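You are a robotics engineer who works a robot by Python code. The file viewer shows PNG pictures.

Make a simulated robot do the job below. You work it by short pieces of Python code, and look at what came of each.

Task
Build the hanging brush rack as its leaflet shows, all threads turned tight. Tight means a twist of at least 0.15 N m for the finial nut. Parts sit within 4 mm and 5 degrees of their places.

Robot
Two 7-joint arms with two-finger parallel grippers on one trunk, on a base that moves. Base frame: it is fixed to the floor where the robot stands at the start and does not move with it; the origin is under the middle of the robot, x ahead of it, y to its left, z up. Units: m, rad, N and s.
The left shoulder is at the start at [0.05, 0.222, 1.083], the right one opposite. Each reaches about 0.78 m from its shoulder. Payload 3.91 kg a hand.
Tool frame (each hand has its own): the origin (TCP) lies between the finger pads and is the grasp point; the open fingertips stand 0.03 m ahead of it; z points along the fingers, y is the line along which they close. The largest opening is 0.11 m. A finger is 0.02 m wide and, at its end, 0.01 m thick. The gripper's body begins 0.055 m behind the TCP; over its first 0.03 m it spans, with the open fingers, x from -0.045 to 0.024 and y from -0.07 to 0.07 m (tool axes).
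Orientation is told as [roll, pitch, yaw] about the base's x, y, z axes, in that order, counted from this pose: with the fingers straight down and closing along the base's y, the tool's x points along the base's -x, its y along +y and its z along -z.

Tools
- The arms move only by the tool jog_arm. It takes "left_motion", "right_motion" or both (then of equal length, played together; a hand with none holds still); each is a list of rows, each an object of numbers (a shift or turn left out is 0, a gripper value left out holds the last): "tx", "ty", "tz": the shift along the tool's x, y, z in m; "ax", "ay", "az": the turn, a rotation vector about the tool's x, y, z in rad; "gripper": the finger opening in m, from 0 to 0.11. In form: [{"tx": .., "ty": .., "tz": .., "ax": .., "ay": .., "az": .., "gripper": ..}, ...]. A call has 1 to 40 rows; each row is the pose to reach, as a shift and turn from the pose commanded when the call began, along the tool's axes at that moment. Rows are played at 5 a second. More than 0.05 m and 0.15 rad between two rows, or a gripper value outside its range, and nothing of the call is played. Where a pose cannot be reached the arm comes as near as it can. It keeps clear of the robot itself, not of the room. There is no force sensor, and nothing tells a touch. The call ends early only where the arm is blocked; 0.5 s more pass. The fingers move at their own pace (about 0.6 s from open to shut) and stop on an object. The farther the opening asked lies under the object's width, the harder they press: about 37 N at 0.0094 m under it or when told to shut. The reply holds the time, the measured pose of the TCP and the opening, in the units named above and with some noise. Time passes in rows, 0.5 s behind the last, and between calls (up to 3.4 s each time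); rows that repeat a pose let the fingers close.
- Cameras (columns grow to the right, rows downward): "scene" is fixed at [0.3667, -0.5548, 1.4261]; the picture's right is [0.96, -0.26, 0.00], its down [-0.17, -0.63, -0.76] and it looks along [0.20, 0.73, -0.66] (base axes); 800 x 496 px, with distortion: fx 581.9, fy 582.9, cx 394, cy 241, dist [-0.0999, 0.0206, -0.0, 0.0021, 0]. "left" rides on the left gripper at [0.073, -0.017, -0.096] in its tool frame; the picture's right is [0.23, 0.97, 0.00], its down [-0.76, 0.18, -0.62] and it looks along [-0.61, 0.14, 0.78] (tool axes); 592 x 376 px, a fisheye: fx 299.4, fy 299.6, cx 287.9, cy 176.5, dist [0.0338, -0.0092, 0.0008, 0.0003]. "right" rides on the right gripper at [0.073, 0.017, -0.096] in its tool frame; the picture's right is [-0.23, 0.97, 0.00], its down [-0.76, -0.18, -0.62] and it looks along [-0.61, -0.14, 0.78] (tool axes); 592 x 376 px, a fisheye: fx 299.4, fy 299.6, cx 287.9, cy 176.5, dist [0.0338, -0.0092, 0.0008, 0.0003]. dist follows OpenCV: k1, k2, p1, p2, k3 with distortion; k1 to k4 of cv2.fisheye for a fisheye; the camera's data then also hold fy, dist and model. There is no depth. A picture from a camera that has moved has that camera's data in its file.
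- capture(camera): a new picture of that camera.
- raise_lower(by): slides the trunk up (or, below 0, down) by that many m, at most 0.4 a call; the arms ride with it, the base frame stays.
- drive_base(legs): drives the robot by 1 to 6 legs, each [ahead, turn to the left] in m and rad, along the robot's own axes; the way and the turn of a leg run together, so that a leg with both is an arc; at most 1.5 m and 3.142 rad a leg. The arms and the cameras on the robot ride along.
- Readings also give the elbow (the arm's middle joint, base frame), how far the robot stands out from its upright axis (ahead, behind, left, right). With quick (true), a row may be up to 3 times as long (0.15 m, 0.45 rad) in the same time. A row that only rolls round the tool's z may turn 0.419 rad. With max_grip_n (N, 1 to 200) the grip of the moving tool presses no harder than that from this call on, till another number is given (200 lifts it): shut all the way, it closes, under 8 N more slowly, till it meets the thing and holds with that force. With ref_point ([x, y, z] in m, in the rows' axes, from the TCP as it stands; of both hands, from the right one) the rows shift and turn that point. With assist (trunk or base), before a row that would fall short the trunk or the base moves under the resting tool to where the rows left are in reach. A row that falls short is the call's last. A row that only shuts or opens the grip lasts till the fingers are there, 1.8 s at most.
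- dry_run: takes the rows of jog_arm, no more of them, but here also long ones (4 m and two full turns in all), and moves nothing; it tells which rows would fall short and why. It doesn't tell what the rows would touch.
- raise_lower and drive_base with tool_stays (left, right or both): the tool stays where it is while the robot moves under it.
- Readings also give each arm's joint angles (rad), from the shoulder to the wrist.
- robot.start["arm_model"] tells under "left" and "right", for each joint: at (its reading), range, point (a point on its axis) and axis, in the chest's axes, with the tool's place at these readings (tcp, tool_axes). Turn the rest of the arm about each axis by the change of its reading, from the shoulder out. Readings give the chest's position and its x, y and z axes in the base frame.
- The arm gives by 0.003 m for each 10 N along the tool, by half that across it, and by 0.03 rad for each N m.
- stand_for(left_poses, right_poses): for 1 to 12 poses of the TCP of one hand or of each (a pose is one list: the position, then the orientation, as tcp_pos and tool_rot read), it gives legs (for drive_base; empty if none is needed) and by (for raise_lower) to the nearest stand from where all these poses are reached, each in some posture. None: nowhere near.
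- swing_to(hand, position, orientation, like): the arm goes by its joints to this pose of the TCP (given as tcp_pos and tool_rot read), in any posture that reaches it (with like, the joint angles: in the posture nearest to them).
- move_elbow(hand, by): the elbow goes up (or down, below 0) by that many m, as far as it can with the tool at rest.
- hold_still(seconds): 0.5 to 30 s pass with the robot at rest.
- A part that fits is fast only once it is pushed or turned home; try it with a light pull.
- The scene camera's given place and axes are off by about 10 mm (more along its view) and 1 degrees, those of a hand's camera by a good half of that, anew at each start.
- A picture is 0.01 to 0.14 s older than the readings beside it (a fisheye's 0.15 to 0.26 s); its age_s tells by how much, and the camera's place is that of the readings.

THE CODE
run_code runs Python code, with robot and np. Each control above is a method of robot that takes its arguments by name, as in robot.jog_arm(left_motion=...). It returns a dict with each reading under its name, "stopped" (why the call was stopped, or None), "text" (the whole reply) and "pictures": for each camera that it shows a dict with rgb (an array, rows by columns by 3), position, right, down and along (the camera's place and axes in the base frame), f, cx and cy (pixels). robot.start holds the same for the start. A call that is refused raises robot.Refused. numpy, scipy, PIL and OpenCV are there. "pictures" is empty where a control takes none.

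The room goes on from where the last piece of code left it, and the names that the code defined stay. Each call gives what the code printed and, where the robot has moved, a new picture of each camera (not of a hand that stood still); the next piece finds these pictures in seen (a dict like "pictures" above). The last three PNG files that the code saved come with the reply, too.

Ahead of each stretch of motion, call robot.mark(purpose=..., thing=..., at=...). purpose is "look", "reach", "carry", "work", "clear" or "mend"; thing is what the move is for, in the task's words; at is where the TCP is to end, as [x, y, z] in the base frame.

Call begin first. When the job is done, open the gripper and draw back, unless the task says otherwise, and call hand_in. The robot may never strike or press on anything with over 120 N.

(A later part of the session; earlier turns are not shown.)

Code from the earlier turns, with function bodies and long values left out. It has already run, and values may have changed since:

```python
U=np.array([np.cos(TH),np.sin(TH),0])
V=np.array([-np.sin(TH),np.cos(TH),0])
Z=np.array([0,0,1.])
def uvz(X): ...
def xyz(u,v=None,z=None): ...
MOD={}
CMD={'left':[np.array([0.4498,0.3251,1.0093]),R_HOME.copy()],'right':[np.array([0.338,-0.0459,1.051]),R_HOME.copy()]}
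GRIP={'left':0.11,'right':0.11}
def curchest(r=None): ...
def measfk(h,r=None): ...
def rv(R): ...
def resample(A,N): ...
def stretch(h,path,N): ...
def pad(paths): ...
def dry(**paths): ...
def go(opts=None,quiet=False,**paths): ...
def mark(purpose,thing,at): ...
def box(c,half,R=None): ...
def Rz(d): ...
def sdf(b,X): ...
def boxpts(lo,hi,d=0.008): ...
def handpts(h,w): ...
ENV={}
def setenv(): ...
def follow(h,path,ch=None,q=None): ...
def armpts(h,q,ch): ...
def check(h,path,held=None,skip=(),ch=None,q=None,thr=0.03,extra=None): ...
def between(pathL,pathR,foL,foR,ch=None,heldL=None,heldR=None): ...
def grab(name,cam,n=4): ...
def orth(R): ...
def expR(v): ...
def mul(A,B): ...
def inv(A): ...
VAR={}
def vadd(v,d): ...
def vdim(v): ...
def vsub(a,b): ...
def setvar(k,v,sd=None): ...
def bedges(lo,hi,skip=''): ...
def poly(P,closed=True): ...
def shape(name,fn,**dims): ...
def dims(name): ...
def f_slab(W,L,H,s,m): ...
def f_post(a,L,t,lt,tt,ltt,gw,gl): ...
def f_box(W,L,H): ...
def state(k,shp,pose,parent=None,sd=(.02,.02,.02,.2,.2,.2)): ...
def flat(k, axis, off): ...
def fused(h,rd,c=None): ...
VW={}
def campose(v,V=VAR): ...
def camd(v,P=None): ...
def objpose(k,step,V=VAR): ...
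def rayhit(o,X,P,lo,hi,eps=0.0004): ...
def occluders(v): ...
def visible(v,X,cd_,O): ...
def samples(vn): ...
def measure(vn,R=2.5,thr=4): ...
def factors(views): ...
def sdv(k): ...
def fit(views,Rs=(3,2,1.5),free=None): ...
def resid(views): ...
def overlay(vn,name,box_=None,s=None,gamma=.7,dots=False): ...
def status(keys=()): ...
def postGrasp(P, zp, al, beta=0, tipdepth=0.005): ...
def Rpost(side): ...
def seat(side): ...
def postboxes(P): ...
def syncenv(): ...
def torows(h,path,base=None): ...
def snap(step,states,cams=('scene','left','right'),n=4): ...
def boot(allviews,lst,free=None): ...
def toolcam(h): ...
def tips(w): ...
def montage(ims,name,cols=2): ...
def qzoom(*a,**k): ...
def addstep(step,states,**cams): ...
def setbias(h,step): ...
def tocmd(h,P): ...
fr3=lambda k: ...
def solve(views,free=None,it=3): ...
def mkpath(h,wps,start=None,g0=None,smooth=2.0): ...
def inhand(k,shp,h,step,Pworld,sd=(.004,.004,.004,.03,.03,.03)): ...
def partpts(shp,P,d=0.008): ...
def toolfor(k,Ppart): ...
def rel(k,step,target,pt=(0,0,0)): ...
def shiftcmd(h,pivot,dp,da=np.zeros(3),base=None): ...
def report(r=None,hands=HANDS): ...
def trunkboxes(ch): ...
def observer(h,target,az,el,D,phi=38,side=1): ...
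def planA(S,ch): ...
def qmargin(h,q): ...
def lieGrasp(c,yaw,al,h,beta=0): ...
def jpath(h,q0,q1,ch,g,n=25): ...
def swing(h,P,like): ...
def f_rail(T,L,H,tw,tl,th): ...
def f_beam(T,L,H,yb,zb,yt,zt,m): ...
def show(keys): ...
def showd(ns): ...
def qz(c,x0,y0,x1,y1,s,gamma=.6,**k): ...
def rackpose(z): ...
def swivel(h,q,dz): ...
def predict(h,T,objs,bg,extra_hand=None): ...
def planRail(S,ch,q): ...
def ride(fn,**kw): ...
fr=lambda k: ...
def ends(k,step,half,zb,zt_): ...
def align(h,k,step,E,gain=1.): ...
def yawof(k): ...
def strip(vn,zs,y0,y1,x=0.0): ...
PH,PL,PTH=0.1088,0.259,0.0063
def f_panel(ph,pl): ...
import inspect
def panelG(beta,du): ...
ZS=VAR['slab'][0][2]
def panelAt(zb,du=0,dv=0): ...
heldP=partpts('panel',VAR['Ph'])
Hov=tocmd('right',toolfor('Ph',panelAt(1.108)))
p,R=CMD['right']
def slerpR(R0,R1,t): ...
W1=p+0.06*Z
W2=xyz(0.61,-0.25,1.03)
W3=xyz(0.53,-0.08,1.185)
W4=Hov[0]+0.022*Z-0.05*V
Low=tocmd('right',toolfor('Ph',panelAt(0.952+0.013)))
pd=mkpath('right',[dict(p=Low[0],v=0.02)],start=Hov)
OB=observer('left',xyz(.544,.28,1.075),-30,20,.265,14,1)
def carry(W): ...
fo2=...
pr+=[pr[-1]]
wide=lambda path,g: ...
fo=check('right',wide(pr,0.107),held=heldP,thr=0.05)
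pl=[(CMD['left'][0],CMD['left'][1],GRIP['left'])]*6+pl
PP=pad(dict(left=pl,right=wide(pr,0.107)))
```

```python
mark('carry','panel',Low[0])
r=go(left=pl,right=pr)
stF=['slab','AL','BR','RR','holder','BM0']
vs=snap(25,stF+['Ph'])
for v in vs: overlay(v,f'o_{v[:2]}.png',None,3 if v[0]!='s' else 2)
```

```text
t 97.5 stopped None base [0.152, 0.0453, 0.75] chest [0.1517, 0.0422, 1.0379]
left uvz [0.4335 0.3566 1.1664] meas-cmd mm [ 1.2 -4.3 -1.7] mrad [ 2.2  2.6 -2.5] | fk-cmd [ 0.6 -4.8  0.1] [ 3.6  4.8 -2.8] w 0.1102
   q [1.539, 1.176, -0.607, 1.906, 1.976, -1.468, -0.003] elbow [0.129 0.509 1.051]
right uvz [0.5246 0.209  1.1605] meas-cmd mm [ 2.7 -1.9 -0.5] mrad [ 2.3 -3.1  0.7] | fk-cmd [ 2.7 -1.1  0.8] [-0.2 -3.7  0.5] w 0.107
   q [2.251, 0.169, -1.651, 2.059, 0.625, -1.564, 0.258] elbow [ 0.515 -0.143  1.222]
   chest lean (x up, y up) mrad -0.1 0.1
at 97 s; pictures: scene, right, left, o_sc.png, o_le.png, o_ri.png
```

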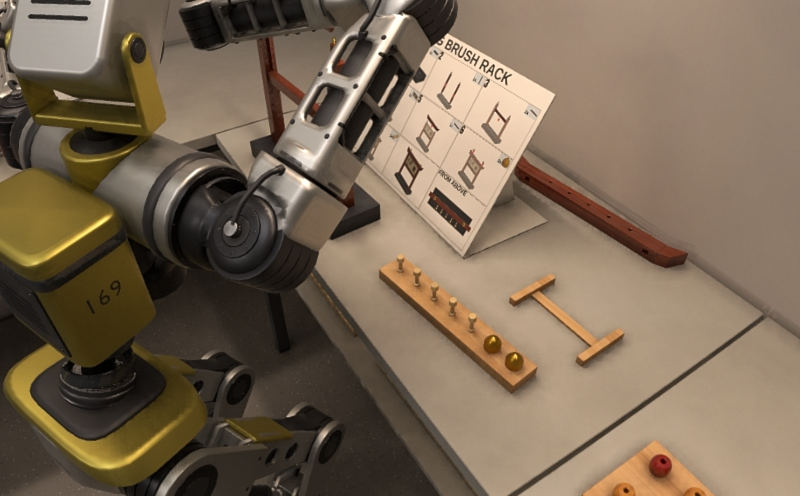

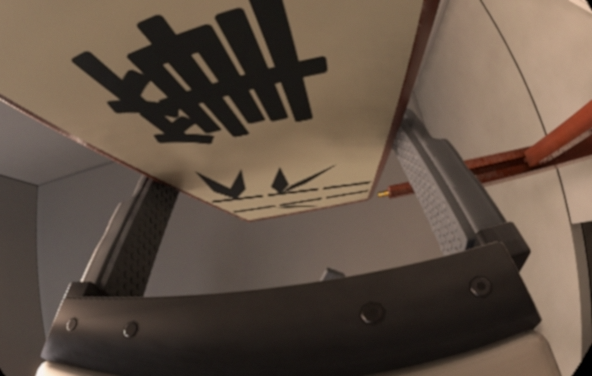

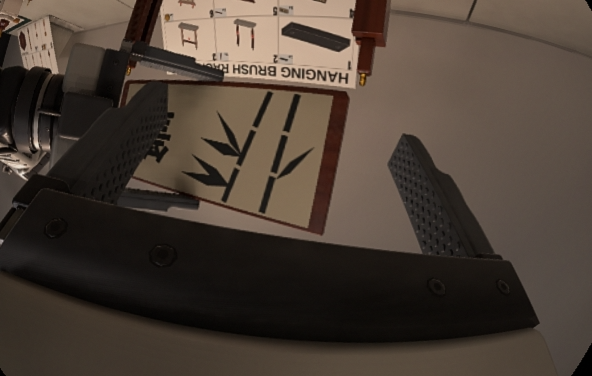

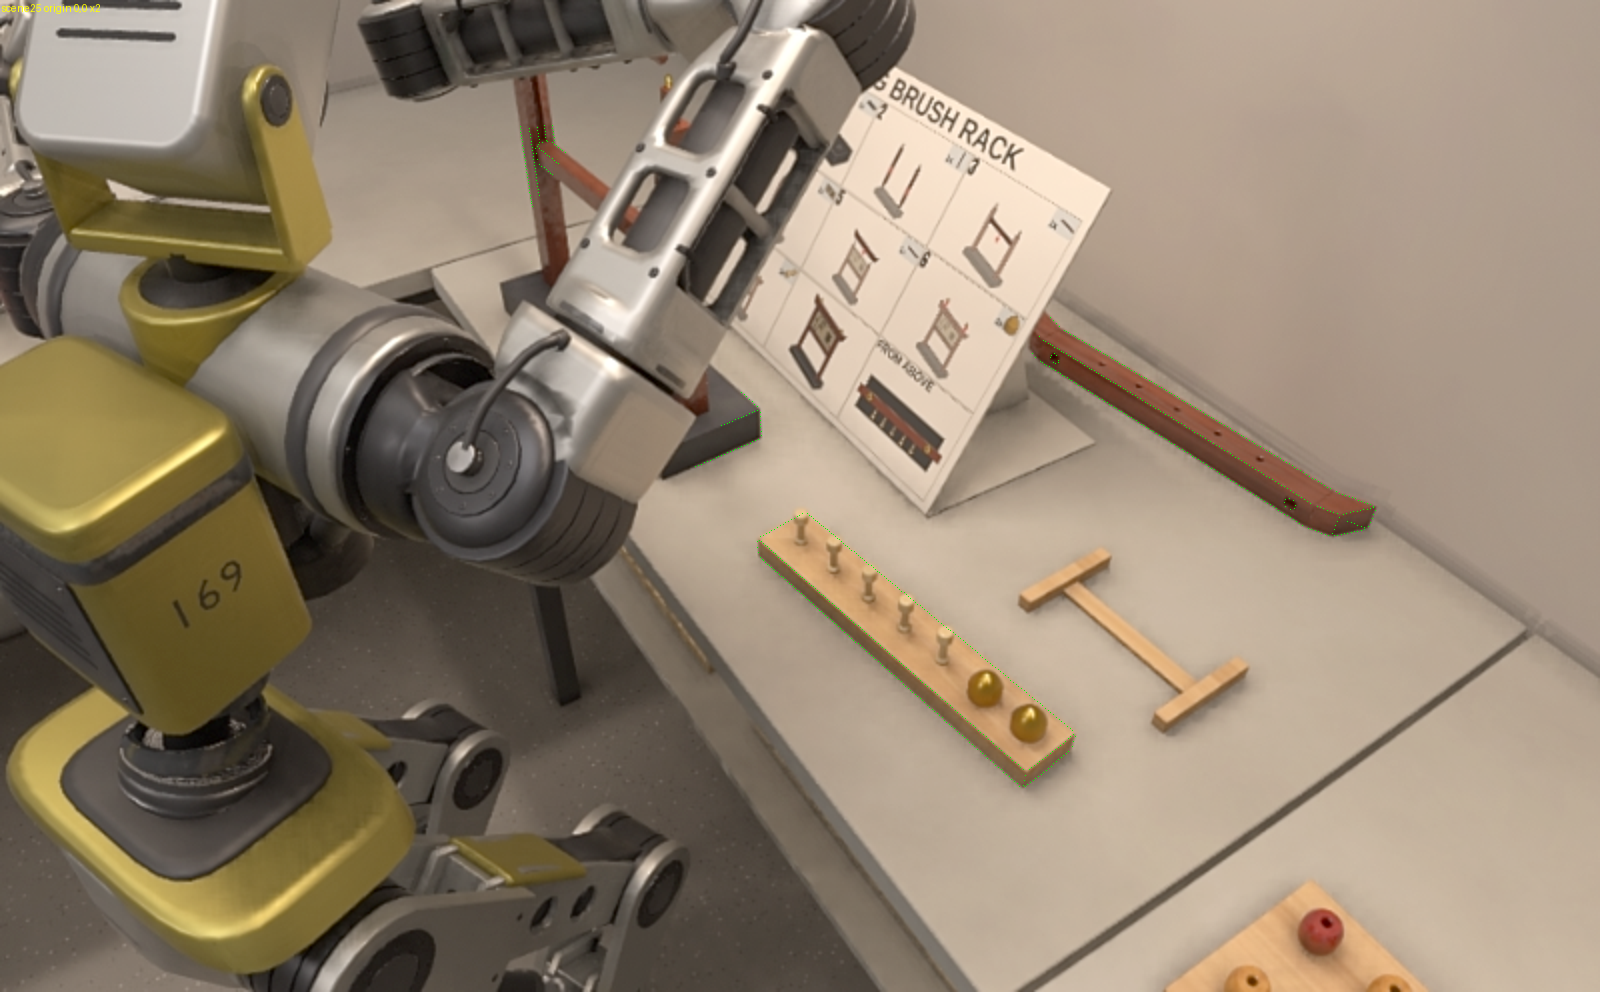

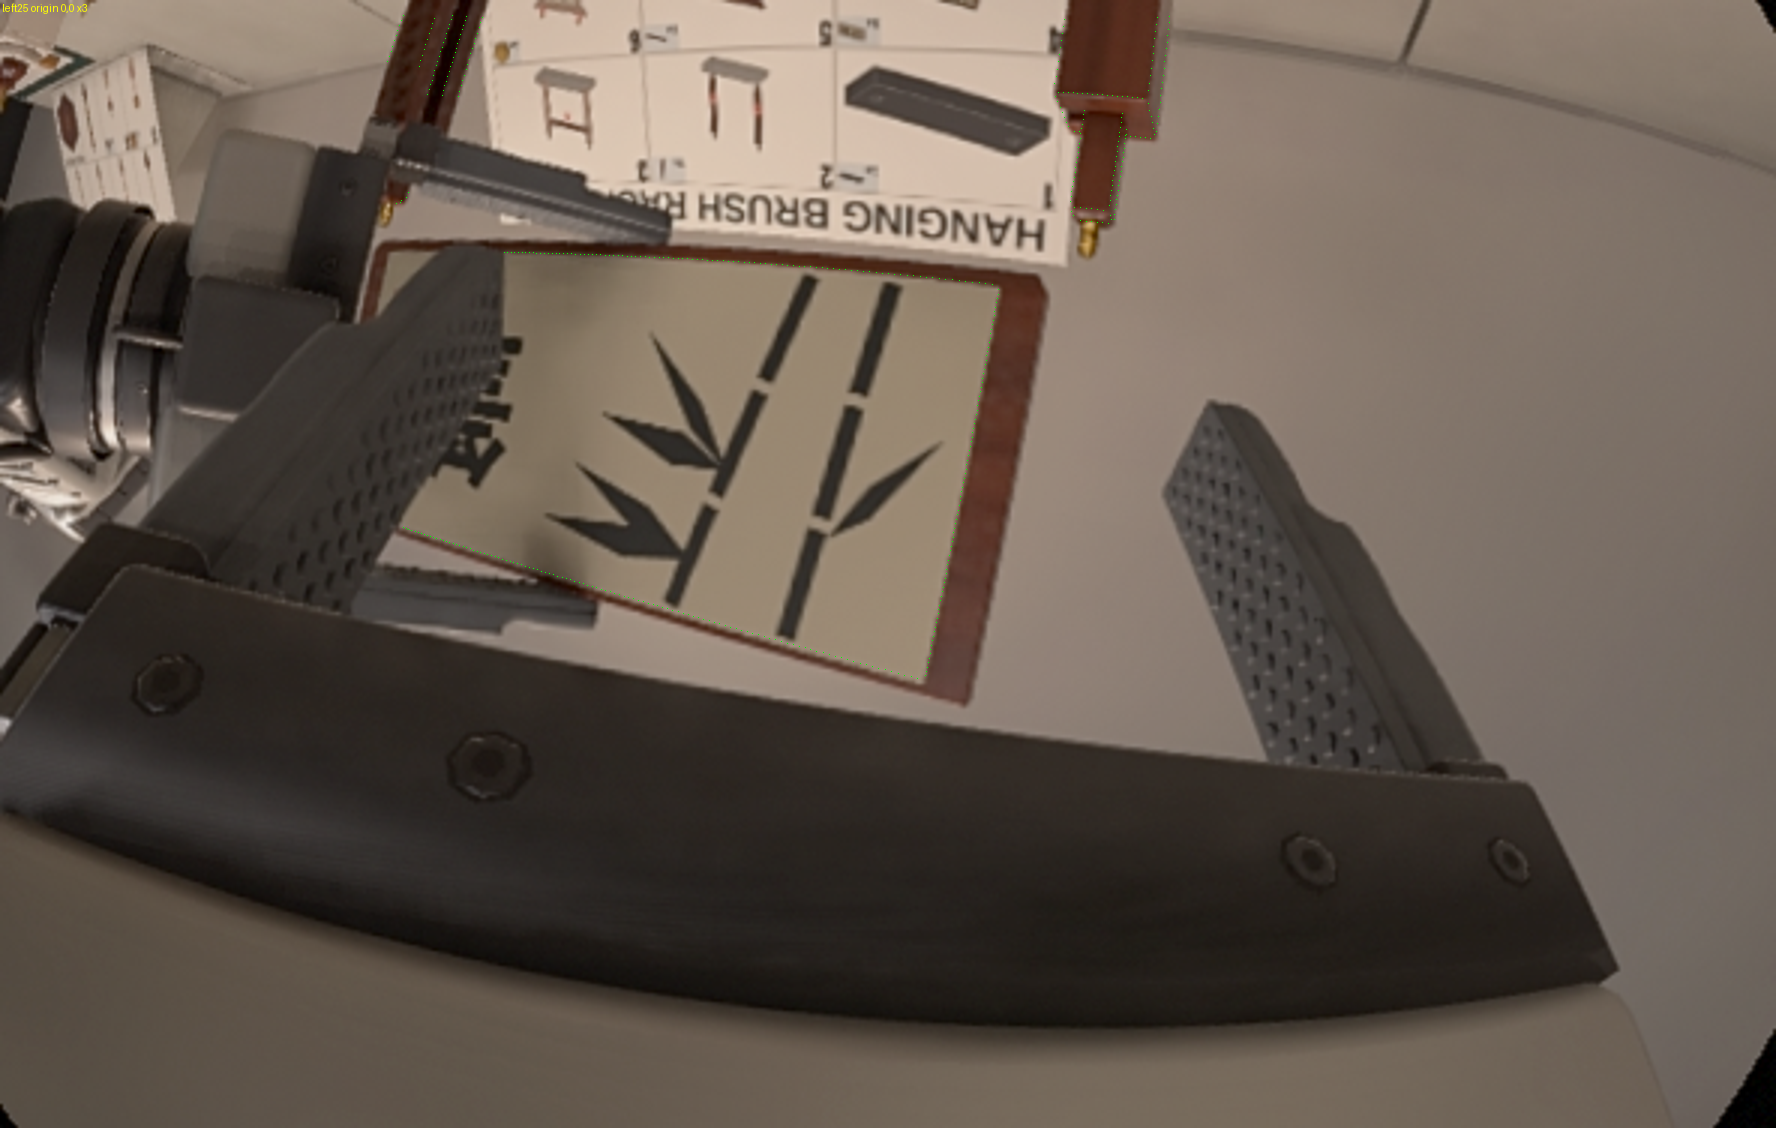

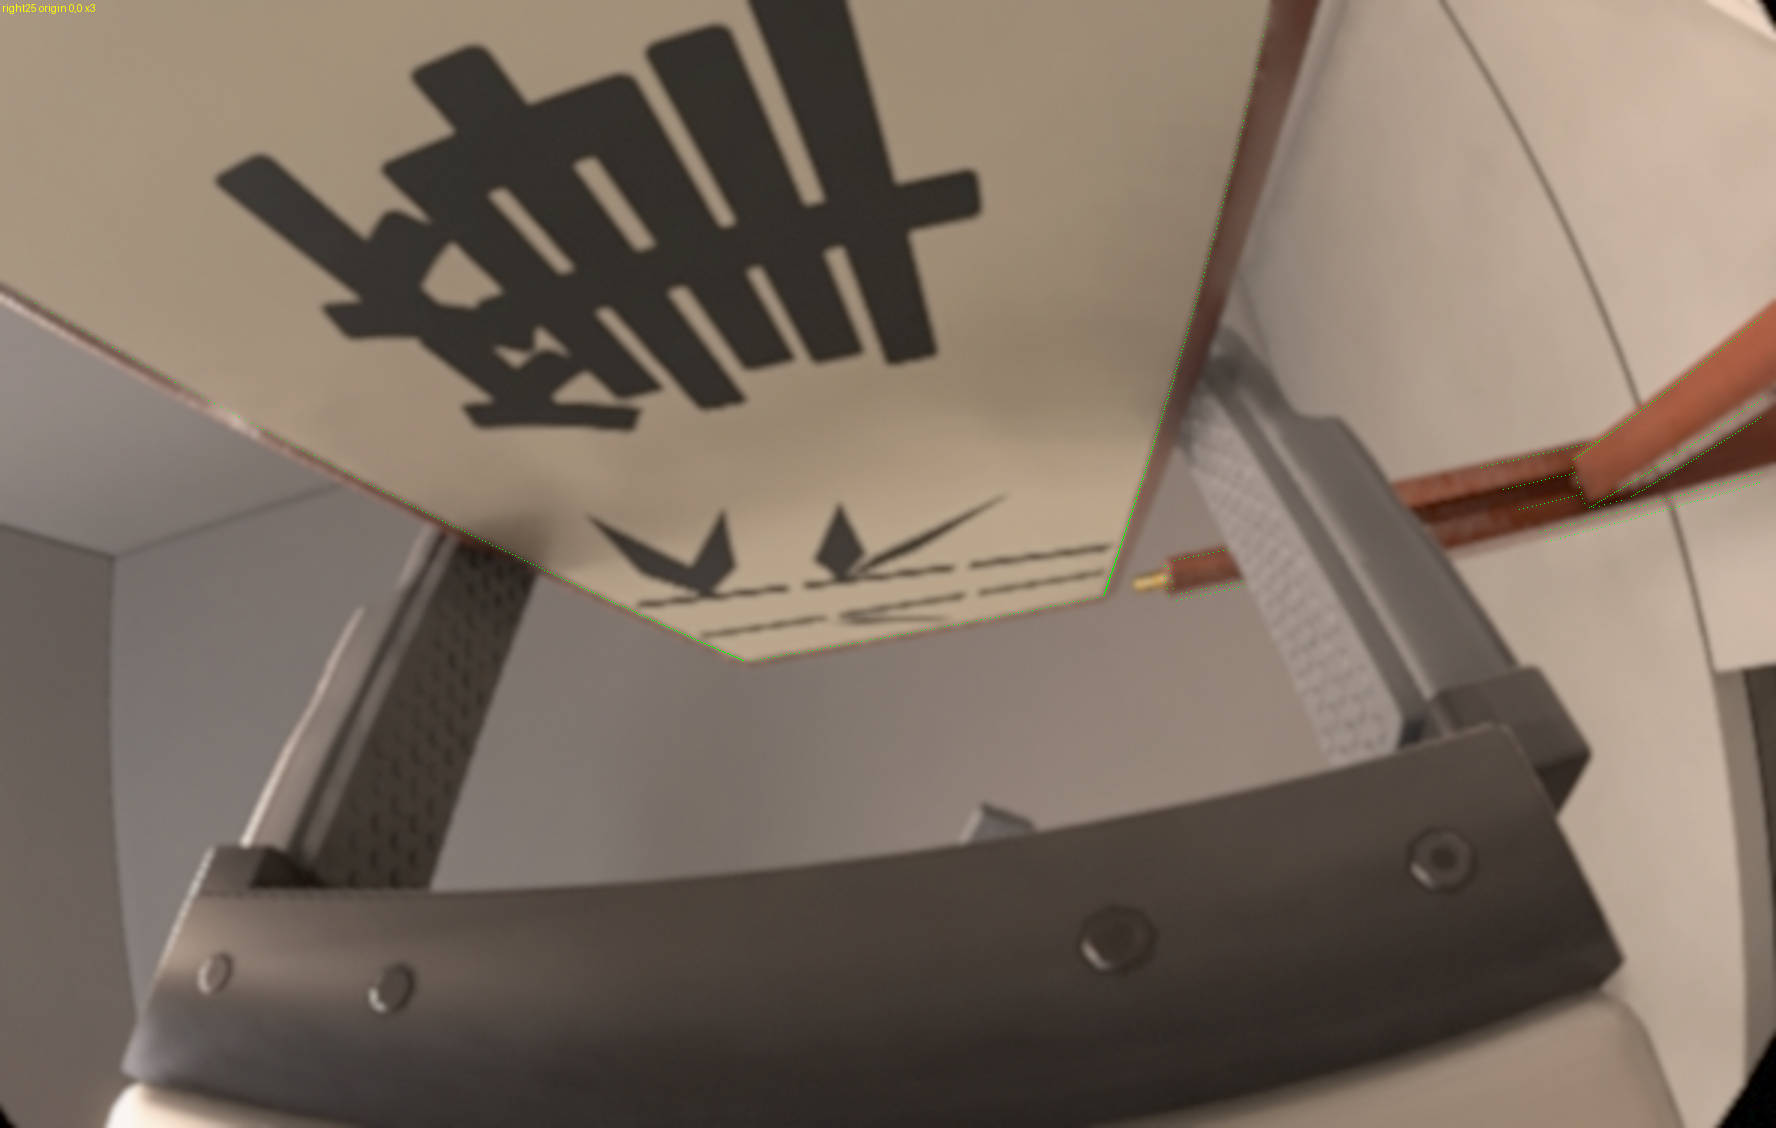

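```python
VW['scene25']['masks']=[[(0,0),(470,0),(360,190),(330,260),(300,300),(0,496)]]
VW['scene25']['only']=['holder','BM0']
VW['left25']['masks']=[[(0,30),(135,38),(200,55),(226,68),(226,83),(128,70),(122,110),(0,200)],[(110,185),(200,190),(202,212),(110,212)]]
fit(vs,(3,2,1.5),free=lambda k:k in('t_right_25','t_left_25','Ph'))
for v in vs: resid(v) if 'vn' in inspect.signature(resid).parameters else None
setbias('right',25); setbias('left',25)
def pends(step,zt_=0.2691):
    out=[]
    for side,pk,sg in(('R','BR',-1),('L','AL',1)):
        Pp=VAR[pk]; top=(Pp[0]+Pp[1]@np.array([0,0,zt_])-sg*(dims('slab')['s']/2-PL/2)*VAR['slab'][1][:,1],VAR['slab'][1])
        out.append(rel('Ph',step,top,(PTH/2,sg*PL/2,-0.0545)))
    return out
E=pends(25)
print(VAR['Ph'][0]*1e3,VAR['Ph'][1].round(4))
montage([overlay('left25',None,(100,0,250,110),6),overlay('left25',None,(270,0,420,110),6),overlay('right25',None,(340,130,490,240),6),overlay('right25',None,(442,80,592,190),6)],'m.png')
```

```text
right true-cmd mm [ 1.5 -0.5  0.9] tool-axes mrad [4.5 0.1 0.7]
left true-cmd mm [ 0.9 -4.1 -1.5] tool-axes mrad [4.3 5.3 0.3]
Ph (0.00315, -0.1295, -0.0545) offset mm [-1.28 -1.71 45.79] sd [0.43 0.15 0.44] turn mrad [-1.1  0.7  1. ]
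Ph (0.00315, 0.1295, -0.0545) offset mm [-1.72 -2.18 45.68] sd [0.26 0.15 0.19] turn mrad [-1.1  0.7  1. ]
[ 0.5802 -0.9141 19.3385] [[ 0.5699 -0.8217 -0.006 ]
 [-0.0006  0.0068 -1.    ]
 [ 0.8217  0.5699  0.0034]]
at 97 s; pictures: m.png
```

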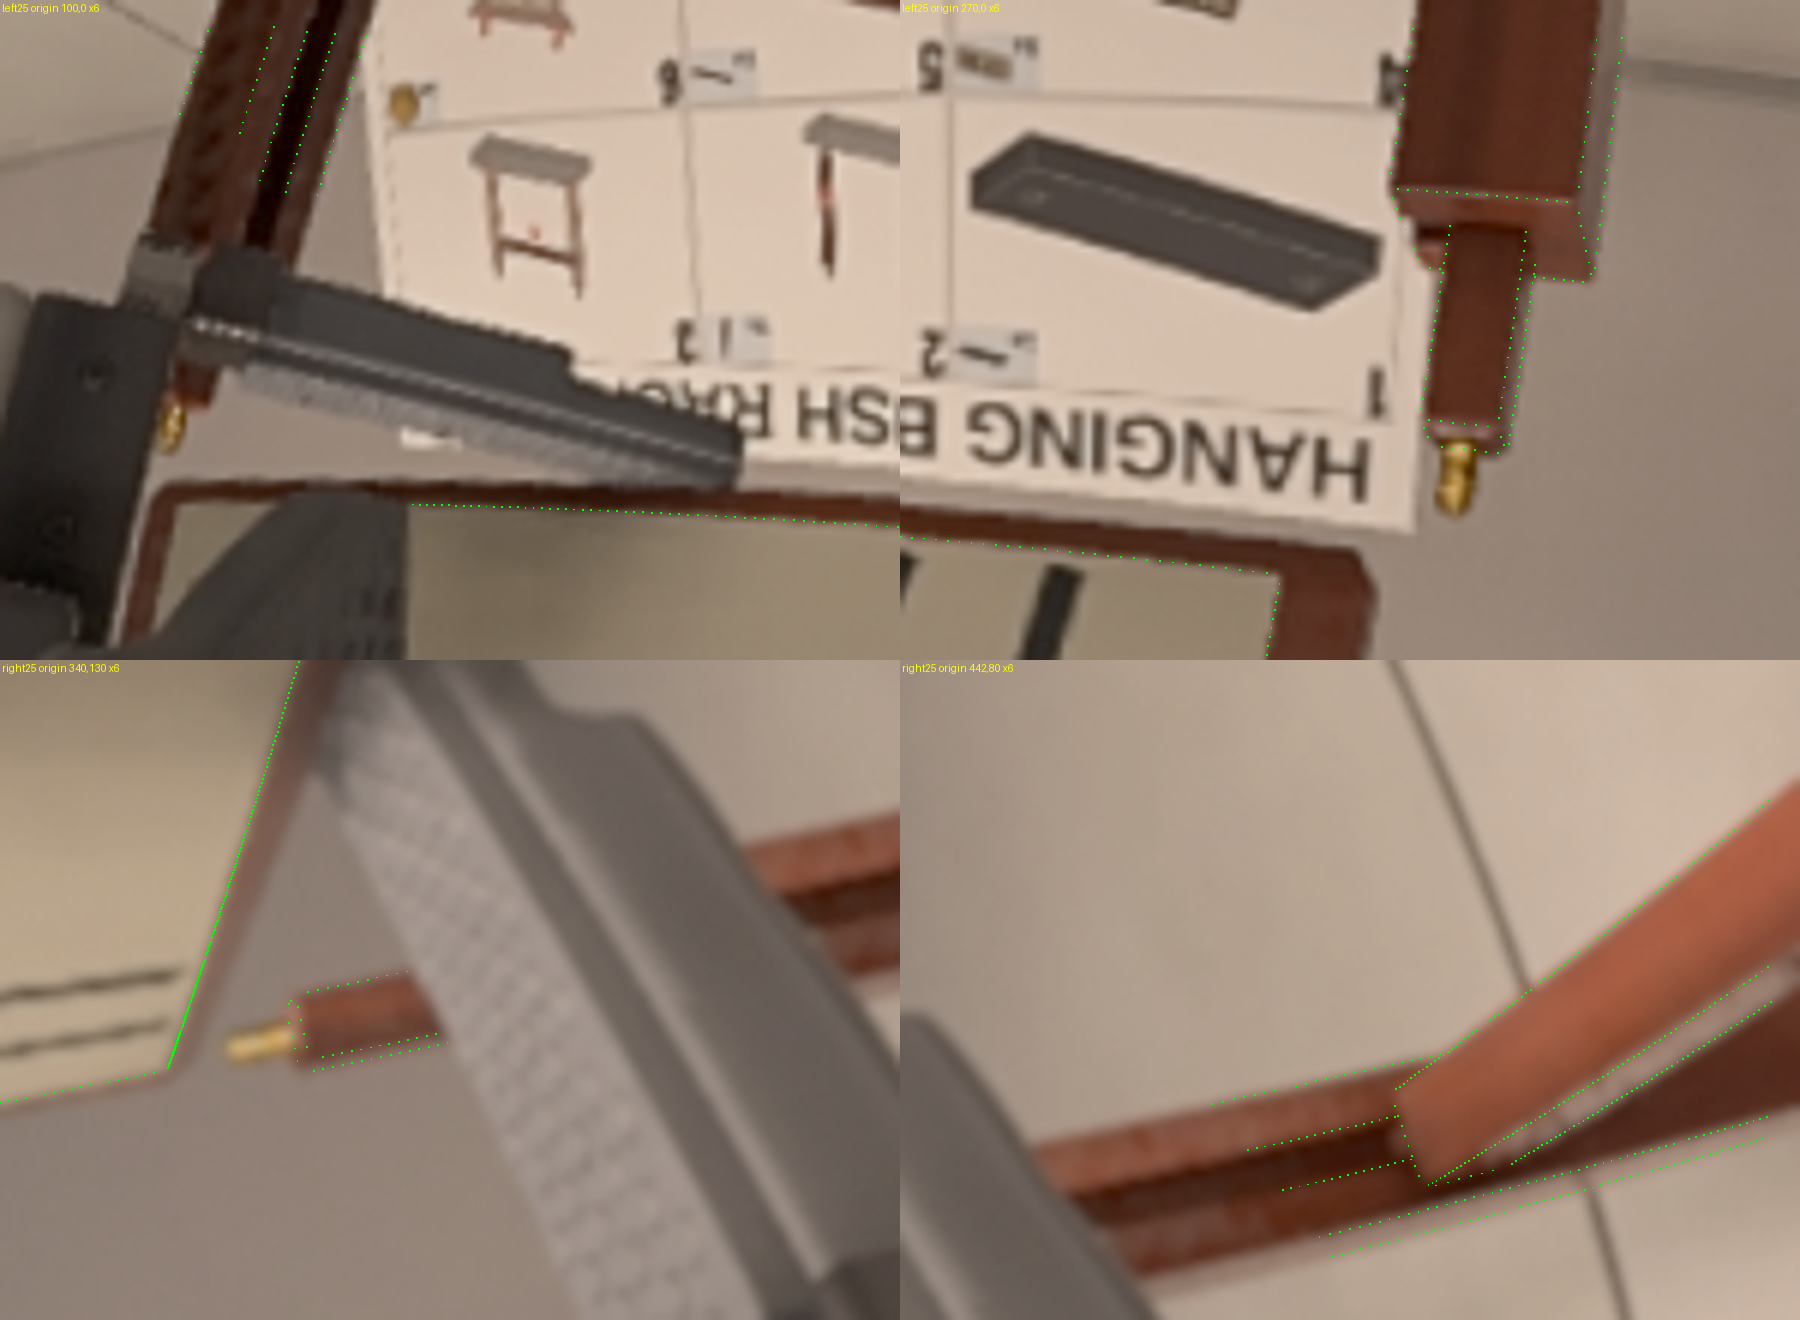

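```python
C,ez=align('right','Ph',25,E)
path=mkpath('right',[dict(p=C[0]-0.006*Z,R=C[1],n=1.5),dict(p=C[0]-(ez-0.007)*Z,v=0.009)],smooth=1.2); path+=[path[-1]]
r=go(right=path)
vs=snap(26,stF+['Ph'])
VW['scene26']['masks']=VW['scene25']['masks']; VW['scene26']['only']=['holder','BM0']
VW['left26']['masks']=[[(0,0),(150,0),(215,15),(240,35),(240,55),(140,45),(122,110),(0,200)],[(110,145),(215,150),(215,185),(110,185)]]
fit(vs,(3,2,1.5),free=lambda k:k in('t_right_26','t_left_26','Ph'))
E=pends(26); setbias('right',26)
overlay('left26','o1.png',(60,0,460,220),4); overlay('right26','o2.png',(292,60,592,260),5)
```

```text
t 99.2 stopped None base [0.152, 0.0453, 0.75] chest [0.1518, 0.0422, 1.0404]
right uvz [0.5246 0.2122 1.123 ] meas-cmd mm [ 1.2 -0.7  0.7] mrad [ 3.5 -1.2  2.4] | fk-cmd [ 2.7 -0.7  1.9] [ 2.2 -3.9  2.5] w 0.107
   q [2.194, 0.133, -1.73, 2.101, 0.536, -1.607, 0.349] elbow [ 0.521 -0.127  1.206]
   chest lean (x up, y up) mrad -0.1 0.0
Ph (0.00315, -0.1295, -0.0545) offset mm [ 1.09 -0.2   6.12] sd [0.32 0.13 0.29] turn mrad [1.2 2.3 2.1]
Ph (0.00315, 0.1295, -0.0545) offset mm [ 0.36 -0.66  6.6 ] sd [0.25 0.13 0.16] turn mrad [1.2 2.3 2.1]
right true-cmd mm [ 2.4 -0.6  0.2] tool-axes mrad [ 4.2 -2.1  3. ]
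at 99 s; pictures: scene, right, o1.png, o2.png
```

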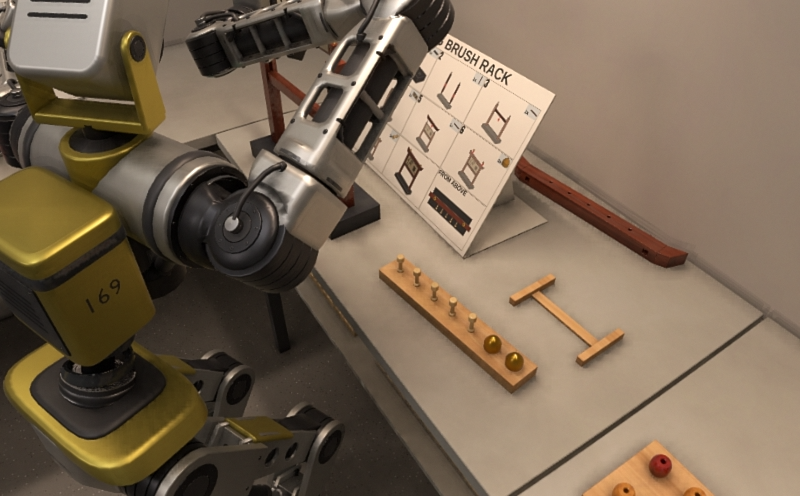

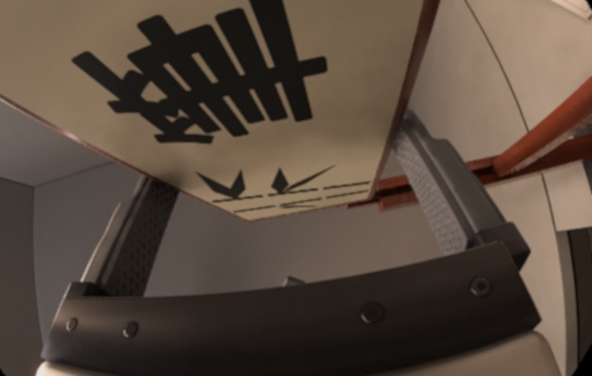

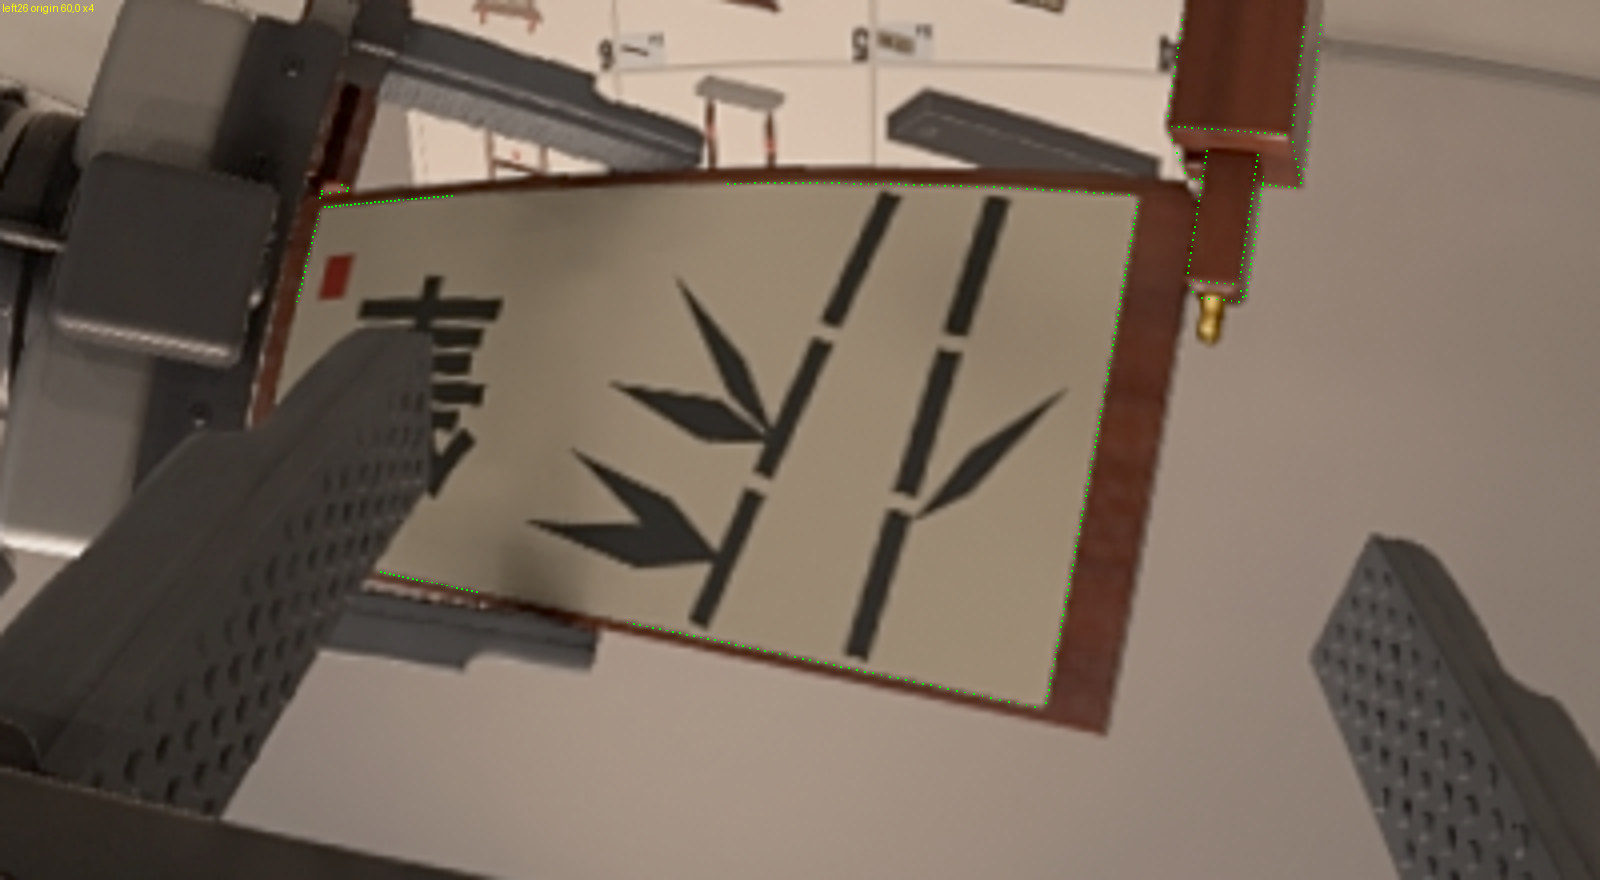

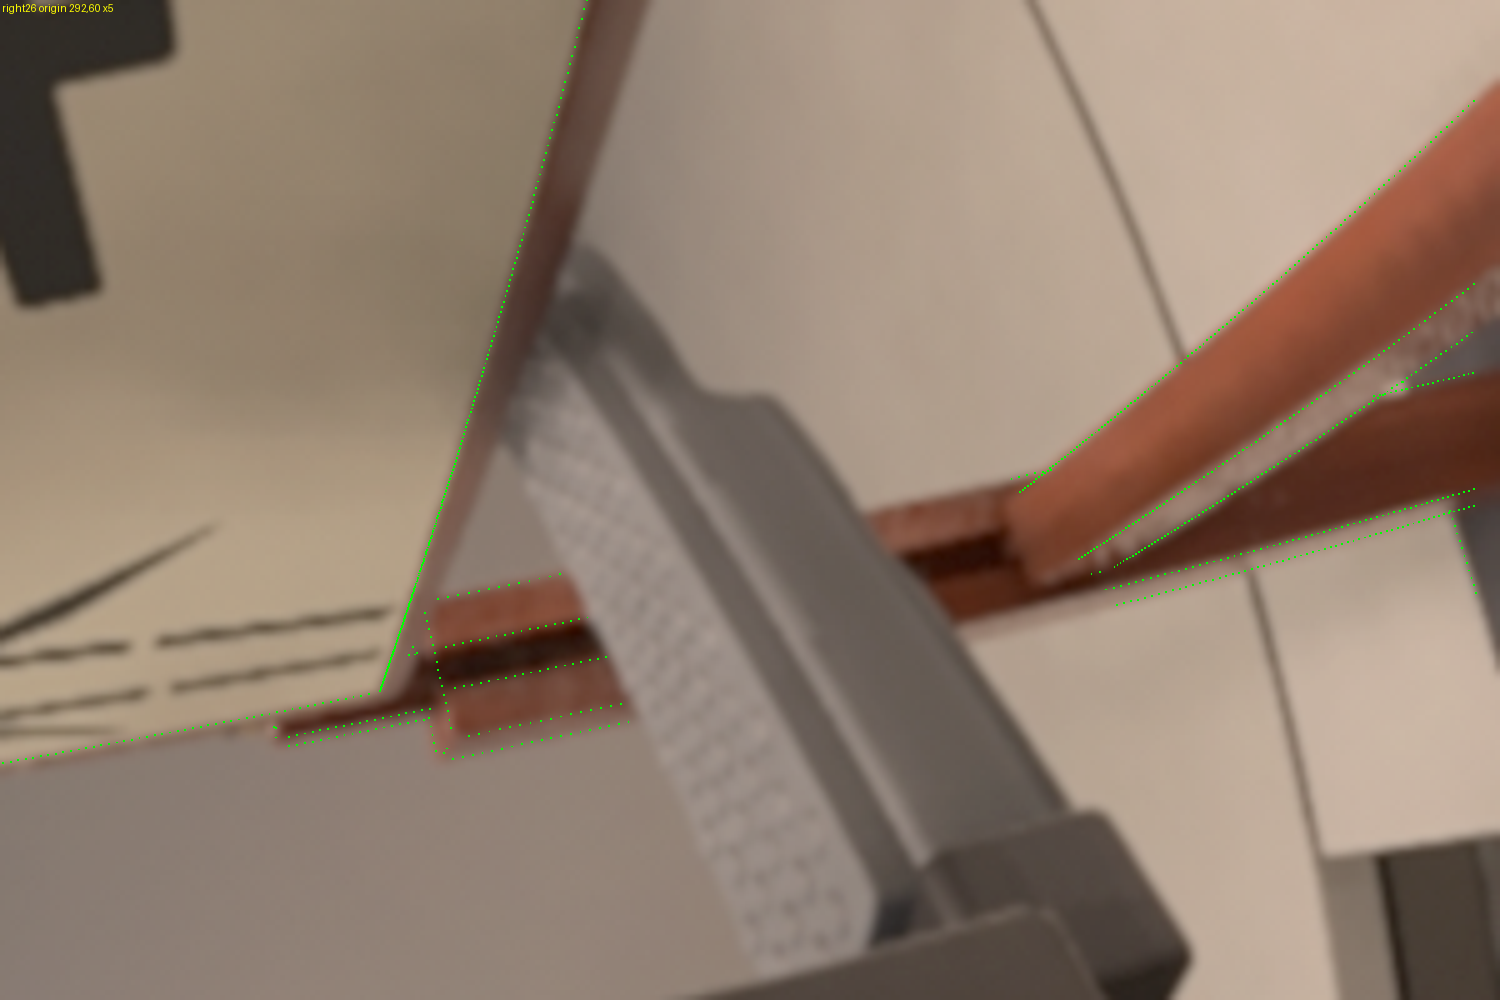

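```python
C,ez=align('right','Ph',26,E)
path=mkpath('right',[dict(p=C[0]-0.002*Z,R=C[1],n=1),dict(p=C[0]-(ez+0.010)*Z,v=0.005)],smooth=1.0); path+=[path[-1]]
r=go(right=path)
vs=snap(27,stF+['Ph'])
VW['scene27']['masks']=VW['scene25']['masks']; VW['scene27']['only']=['holder','BM0']
VW['left27']['masks']=[[(0,0),(240,0),(245,32),(145,30),(122,110),(0,200)],[(110,130),(215,135),(215,165),(110,165)]]
fit(vs,(3,2,1.5),free=lambda k:k in('t_right_27','t_left_27','Ph'))
E=pends(27); setbias('right',27); print(VAR['Ph'][0]*1e3,VAR['Ph'][1].round(4))
overlay('left27','o1.png',(60,0,460,220),4); overlay('right27','o2.png',(292,60,592,260),5)
```

```text
t 100.5 stopped None base [0.1519, 0.0453, 0.75] chest [0.1518, 0.0422, 1.0404]
right uvz [0.5242 0.2139 1.1064] meas-cmd mm [1.6 0.6 0.5] mrad [ 0.9  0.4 -5.7] | fk-cmd [ 2.3 -1.1  2.1] [ 1.2 -0.5 -4.1] w 0.107
   q [2.168, 0.11, -1.756, 2.112, 0.51, -1.641, 0.379] elbow [ 0.525 -0.116  1.202]
   chest lean (x up, y up) mrad -0.1 -0.1
Ph (0.00315, -0.1295, -0.0545) offset mm [-0.89  0.06 -8.05] sd [0.33 0.13 0.39] turn mrad [-2.6  3.3 -2.8]
Ph (0.00315, 0.1295, -0.0545) offset mm [-0.34 -0.41 -8.57] sd [0.26 0.13 0.17] turn mrad [-2.6  3.3 -2.8]
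right true-cmd mm [1.9 0.1 1.9] tool-axes mrad [2.6 0.3 2.7]
[ 1.4067 -1.0244 18.6435] [[ 0.5691 -0.8222 -0.0049]
 [ 0.0023  0.0076 -1.    ]
 [ 0.8222  0.5691  0.0062]]
at 101 s; pictures: scene, right, o1.png, o2.png
```

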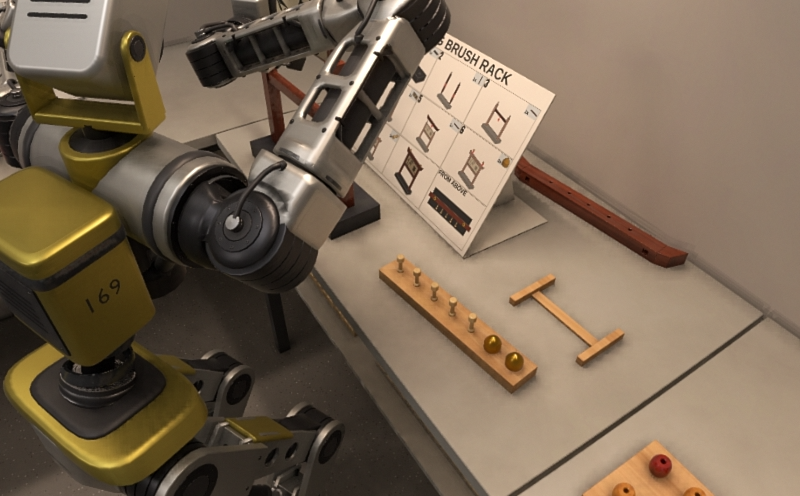

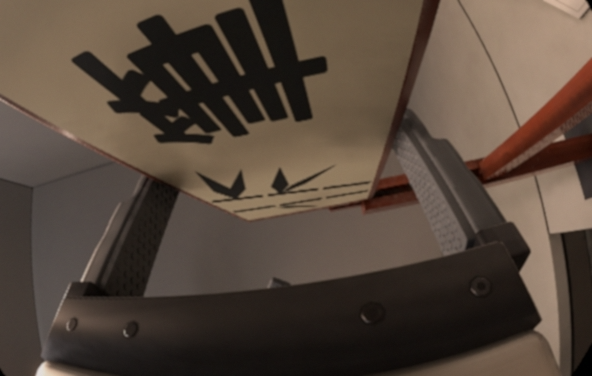

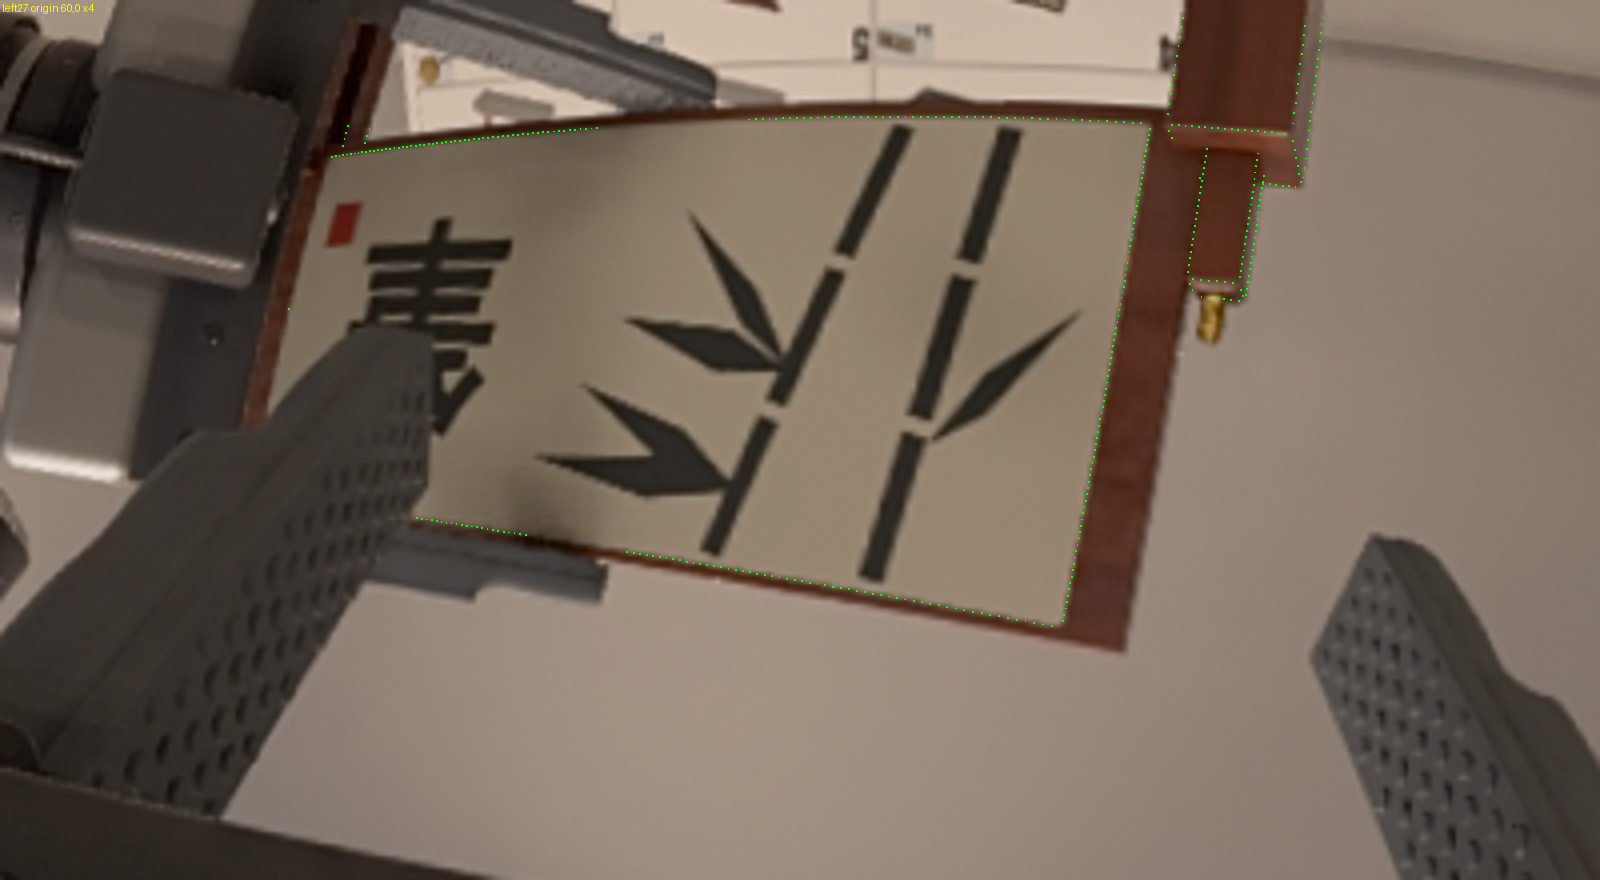

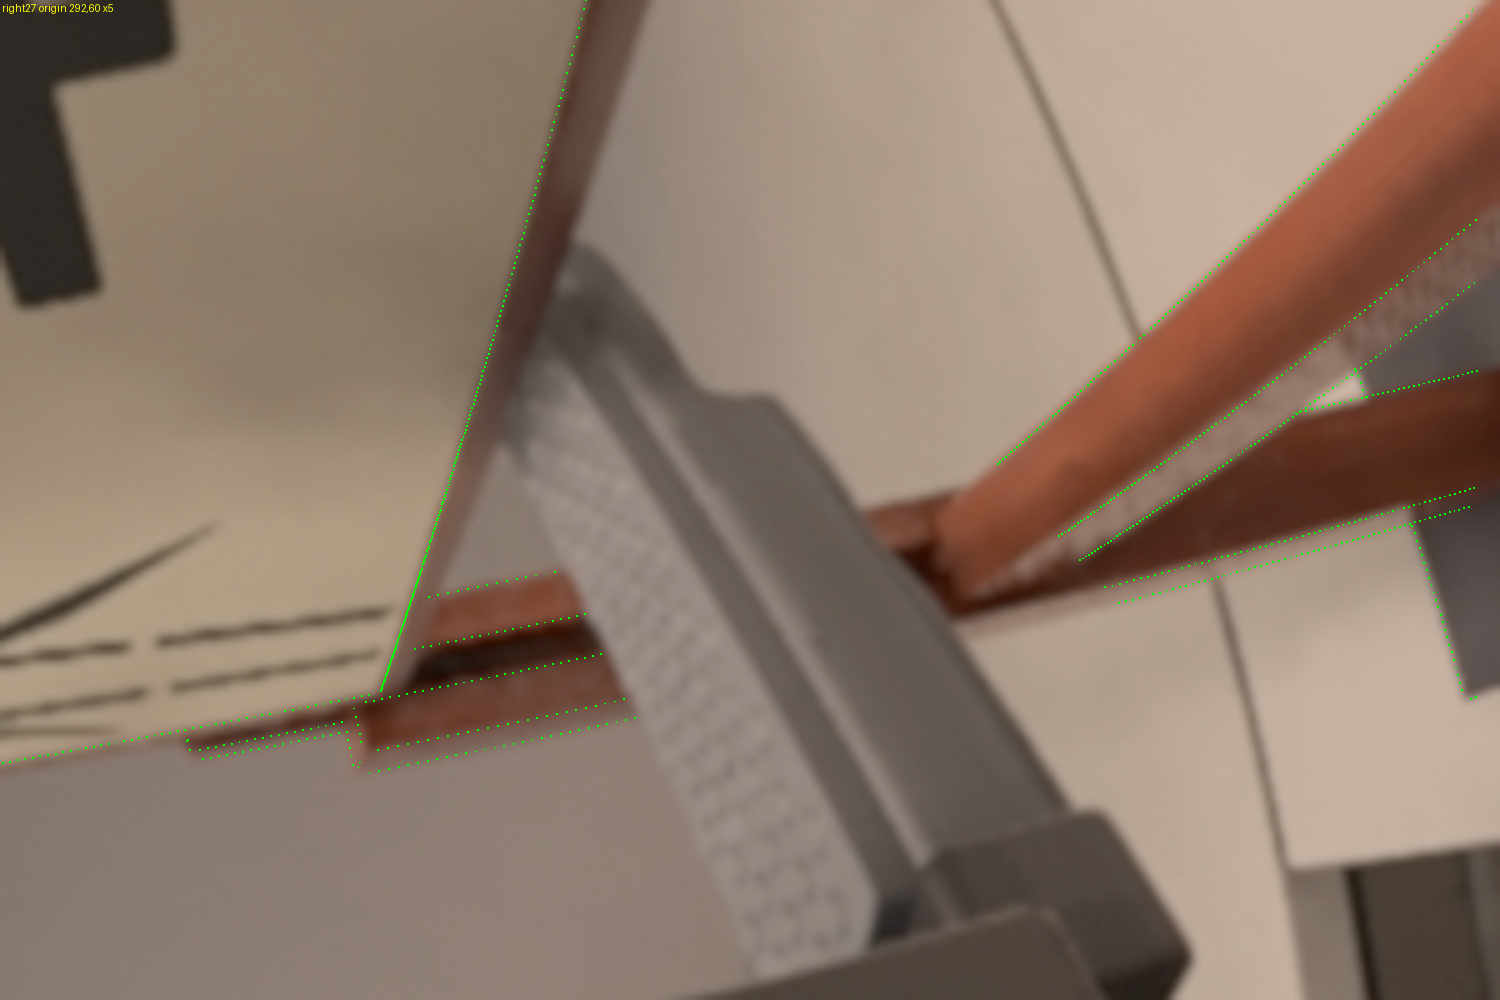

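```python
C,ez=align('right','Ph',27,E,0.5)
T=VAR['t_right_27']; railtop=VAR['RR'][0][2]+0.0091
dz=T[0][2]-(railtop+0.0032+0.0651); print(railtop,dz)
path=mkpath('right',[dict(p=C[0]-(dz-0.008)*Z,R=C[1],v=0.013),dict(p=C[0]-dz*Z,v=0.006)],smooth=1.5); path+=[path[-1]]
check('right',wide(path,0.11),thr=0.04)
r=go(right=path)
vs=snap(28,stF+['Ph'])
VW['scene28']['masks']=VW['scene25']['masks']; VW['scene28']['only']=['holder','BM0']
VW['left28']['masks']=[[(0,0),(150,0),(122,110),(0,200)],[(110,25),(240,25),(240,70),(110,70)]]
fit(vs,(3,2,1.5),free=lambda k:k in('t_right_28','t_left_28'))
E=pends(28); setbias('right',28); print(uvz(VAR['t_right_28'][0]))
overlay('left28','o1.png',(60,0,460,220),4); overlay('right28','o2.png',None,3)
```

```text
0.9533404558796044 0.08610776606064618
right 10 rows; near: {'cam-postR': (29.4, 7), 'cam-postRtop': (36.7, 2), 'finger-rail': (1.5, 8)}
   ik err max 0.0000 q end [ 2.02  0.01 -1.95  2.14  0.33 -1.74  0.55] elbow [ 0.532 -0.081  1.164]
t 102.6 stopped None base [0.1519, 0.0453, 0.75] chest [0.1514, 0.0426, 1.0391]
right uvz [0.5245 0.2124 1.0208] meas-cmd mm [ 1.6 -1.   1.1] mrad [-0.1  2.1 -4.8] | fk-cmd [ 1.6 -0.1  1.5] [ 0.3  2.  -3.1] w 0.107
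   q [2.03, 0.012, -1.946, 2.138, 0.335, -1.737, 0.548] elbow [ 0.533 -0.085  1.166]
   chest lean (x up, y up) mrad -0.1 0.0
Ph (0.00315, -0.1295, -0.0545) offset mm [ -0.53   0.21 -94.93] sd [0.17 0.14 0.2 ] turn mrad [-5.3  3.  -2.5]
Ph (0.00315, 0.1295, -0.0545) offset mm [ -0.08  -0.26 -96.13] sd [0.08 0.14 0.1 ] turn mrad [-5.3  3.  -2.5]
right true-cmd mm [1.9 0.3 0.8] tool-axes mrad [-0.6  1.   0.4]
[0.5248 0.2138 1.0205]
at 103 s; pictures: scene, right, o1.png, o2.png
```

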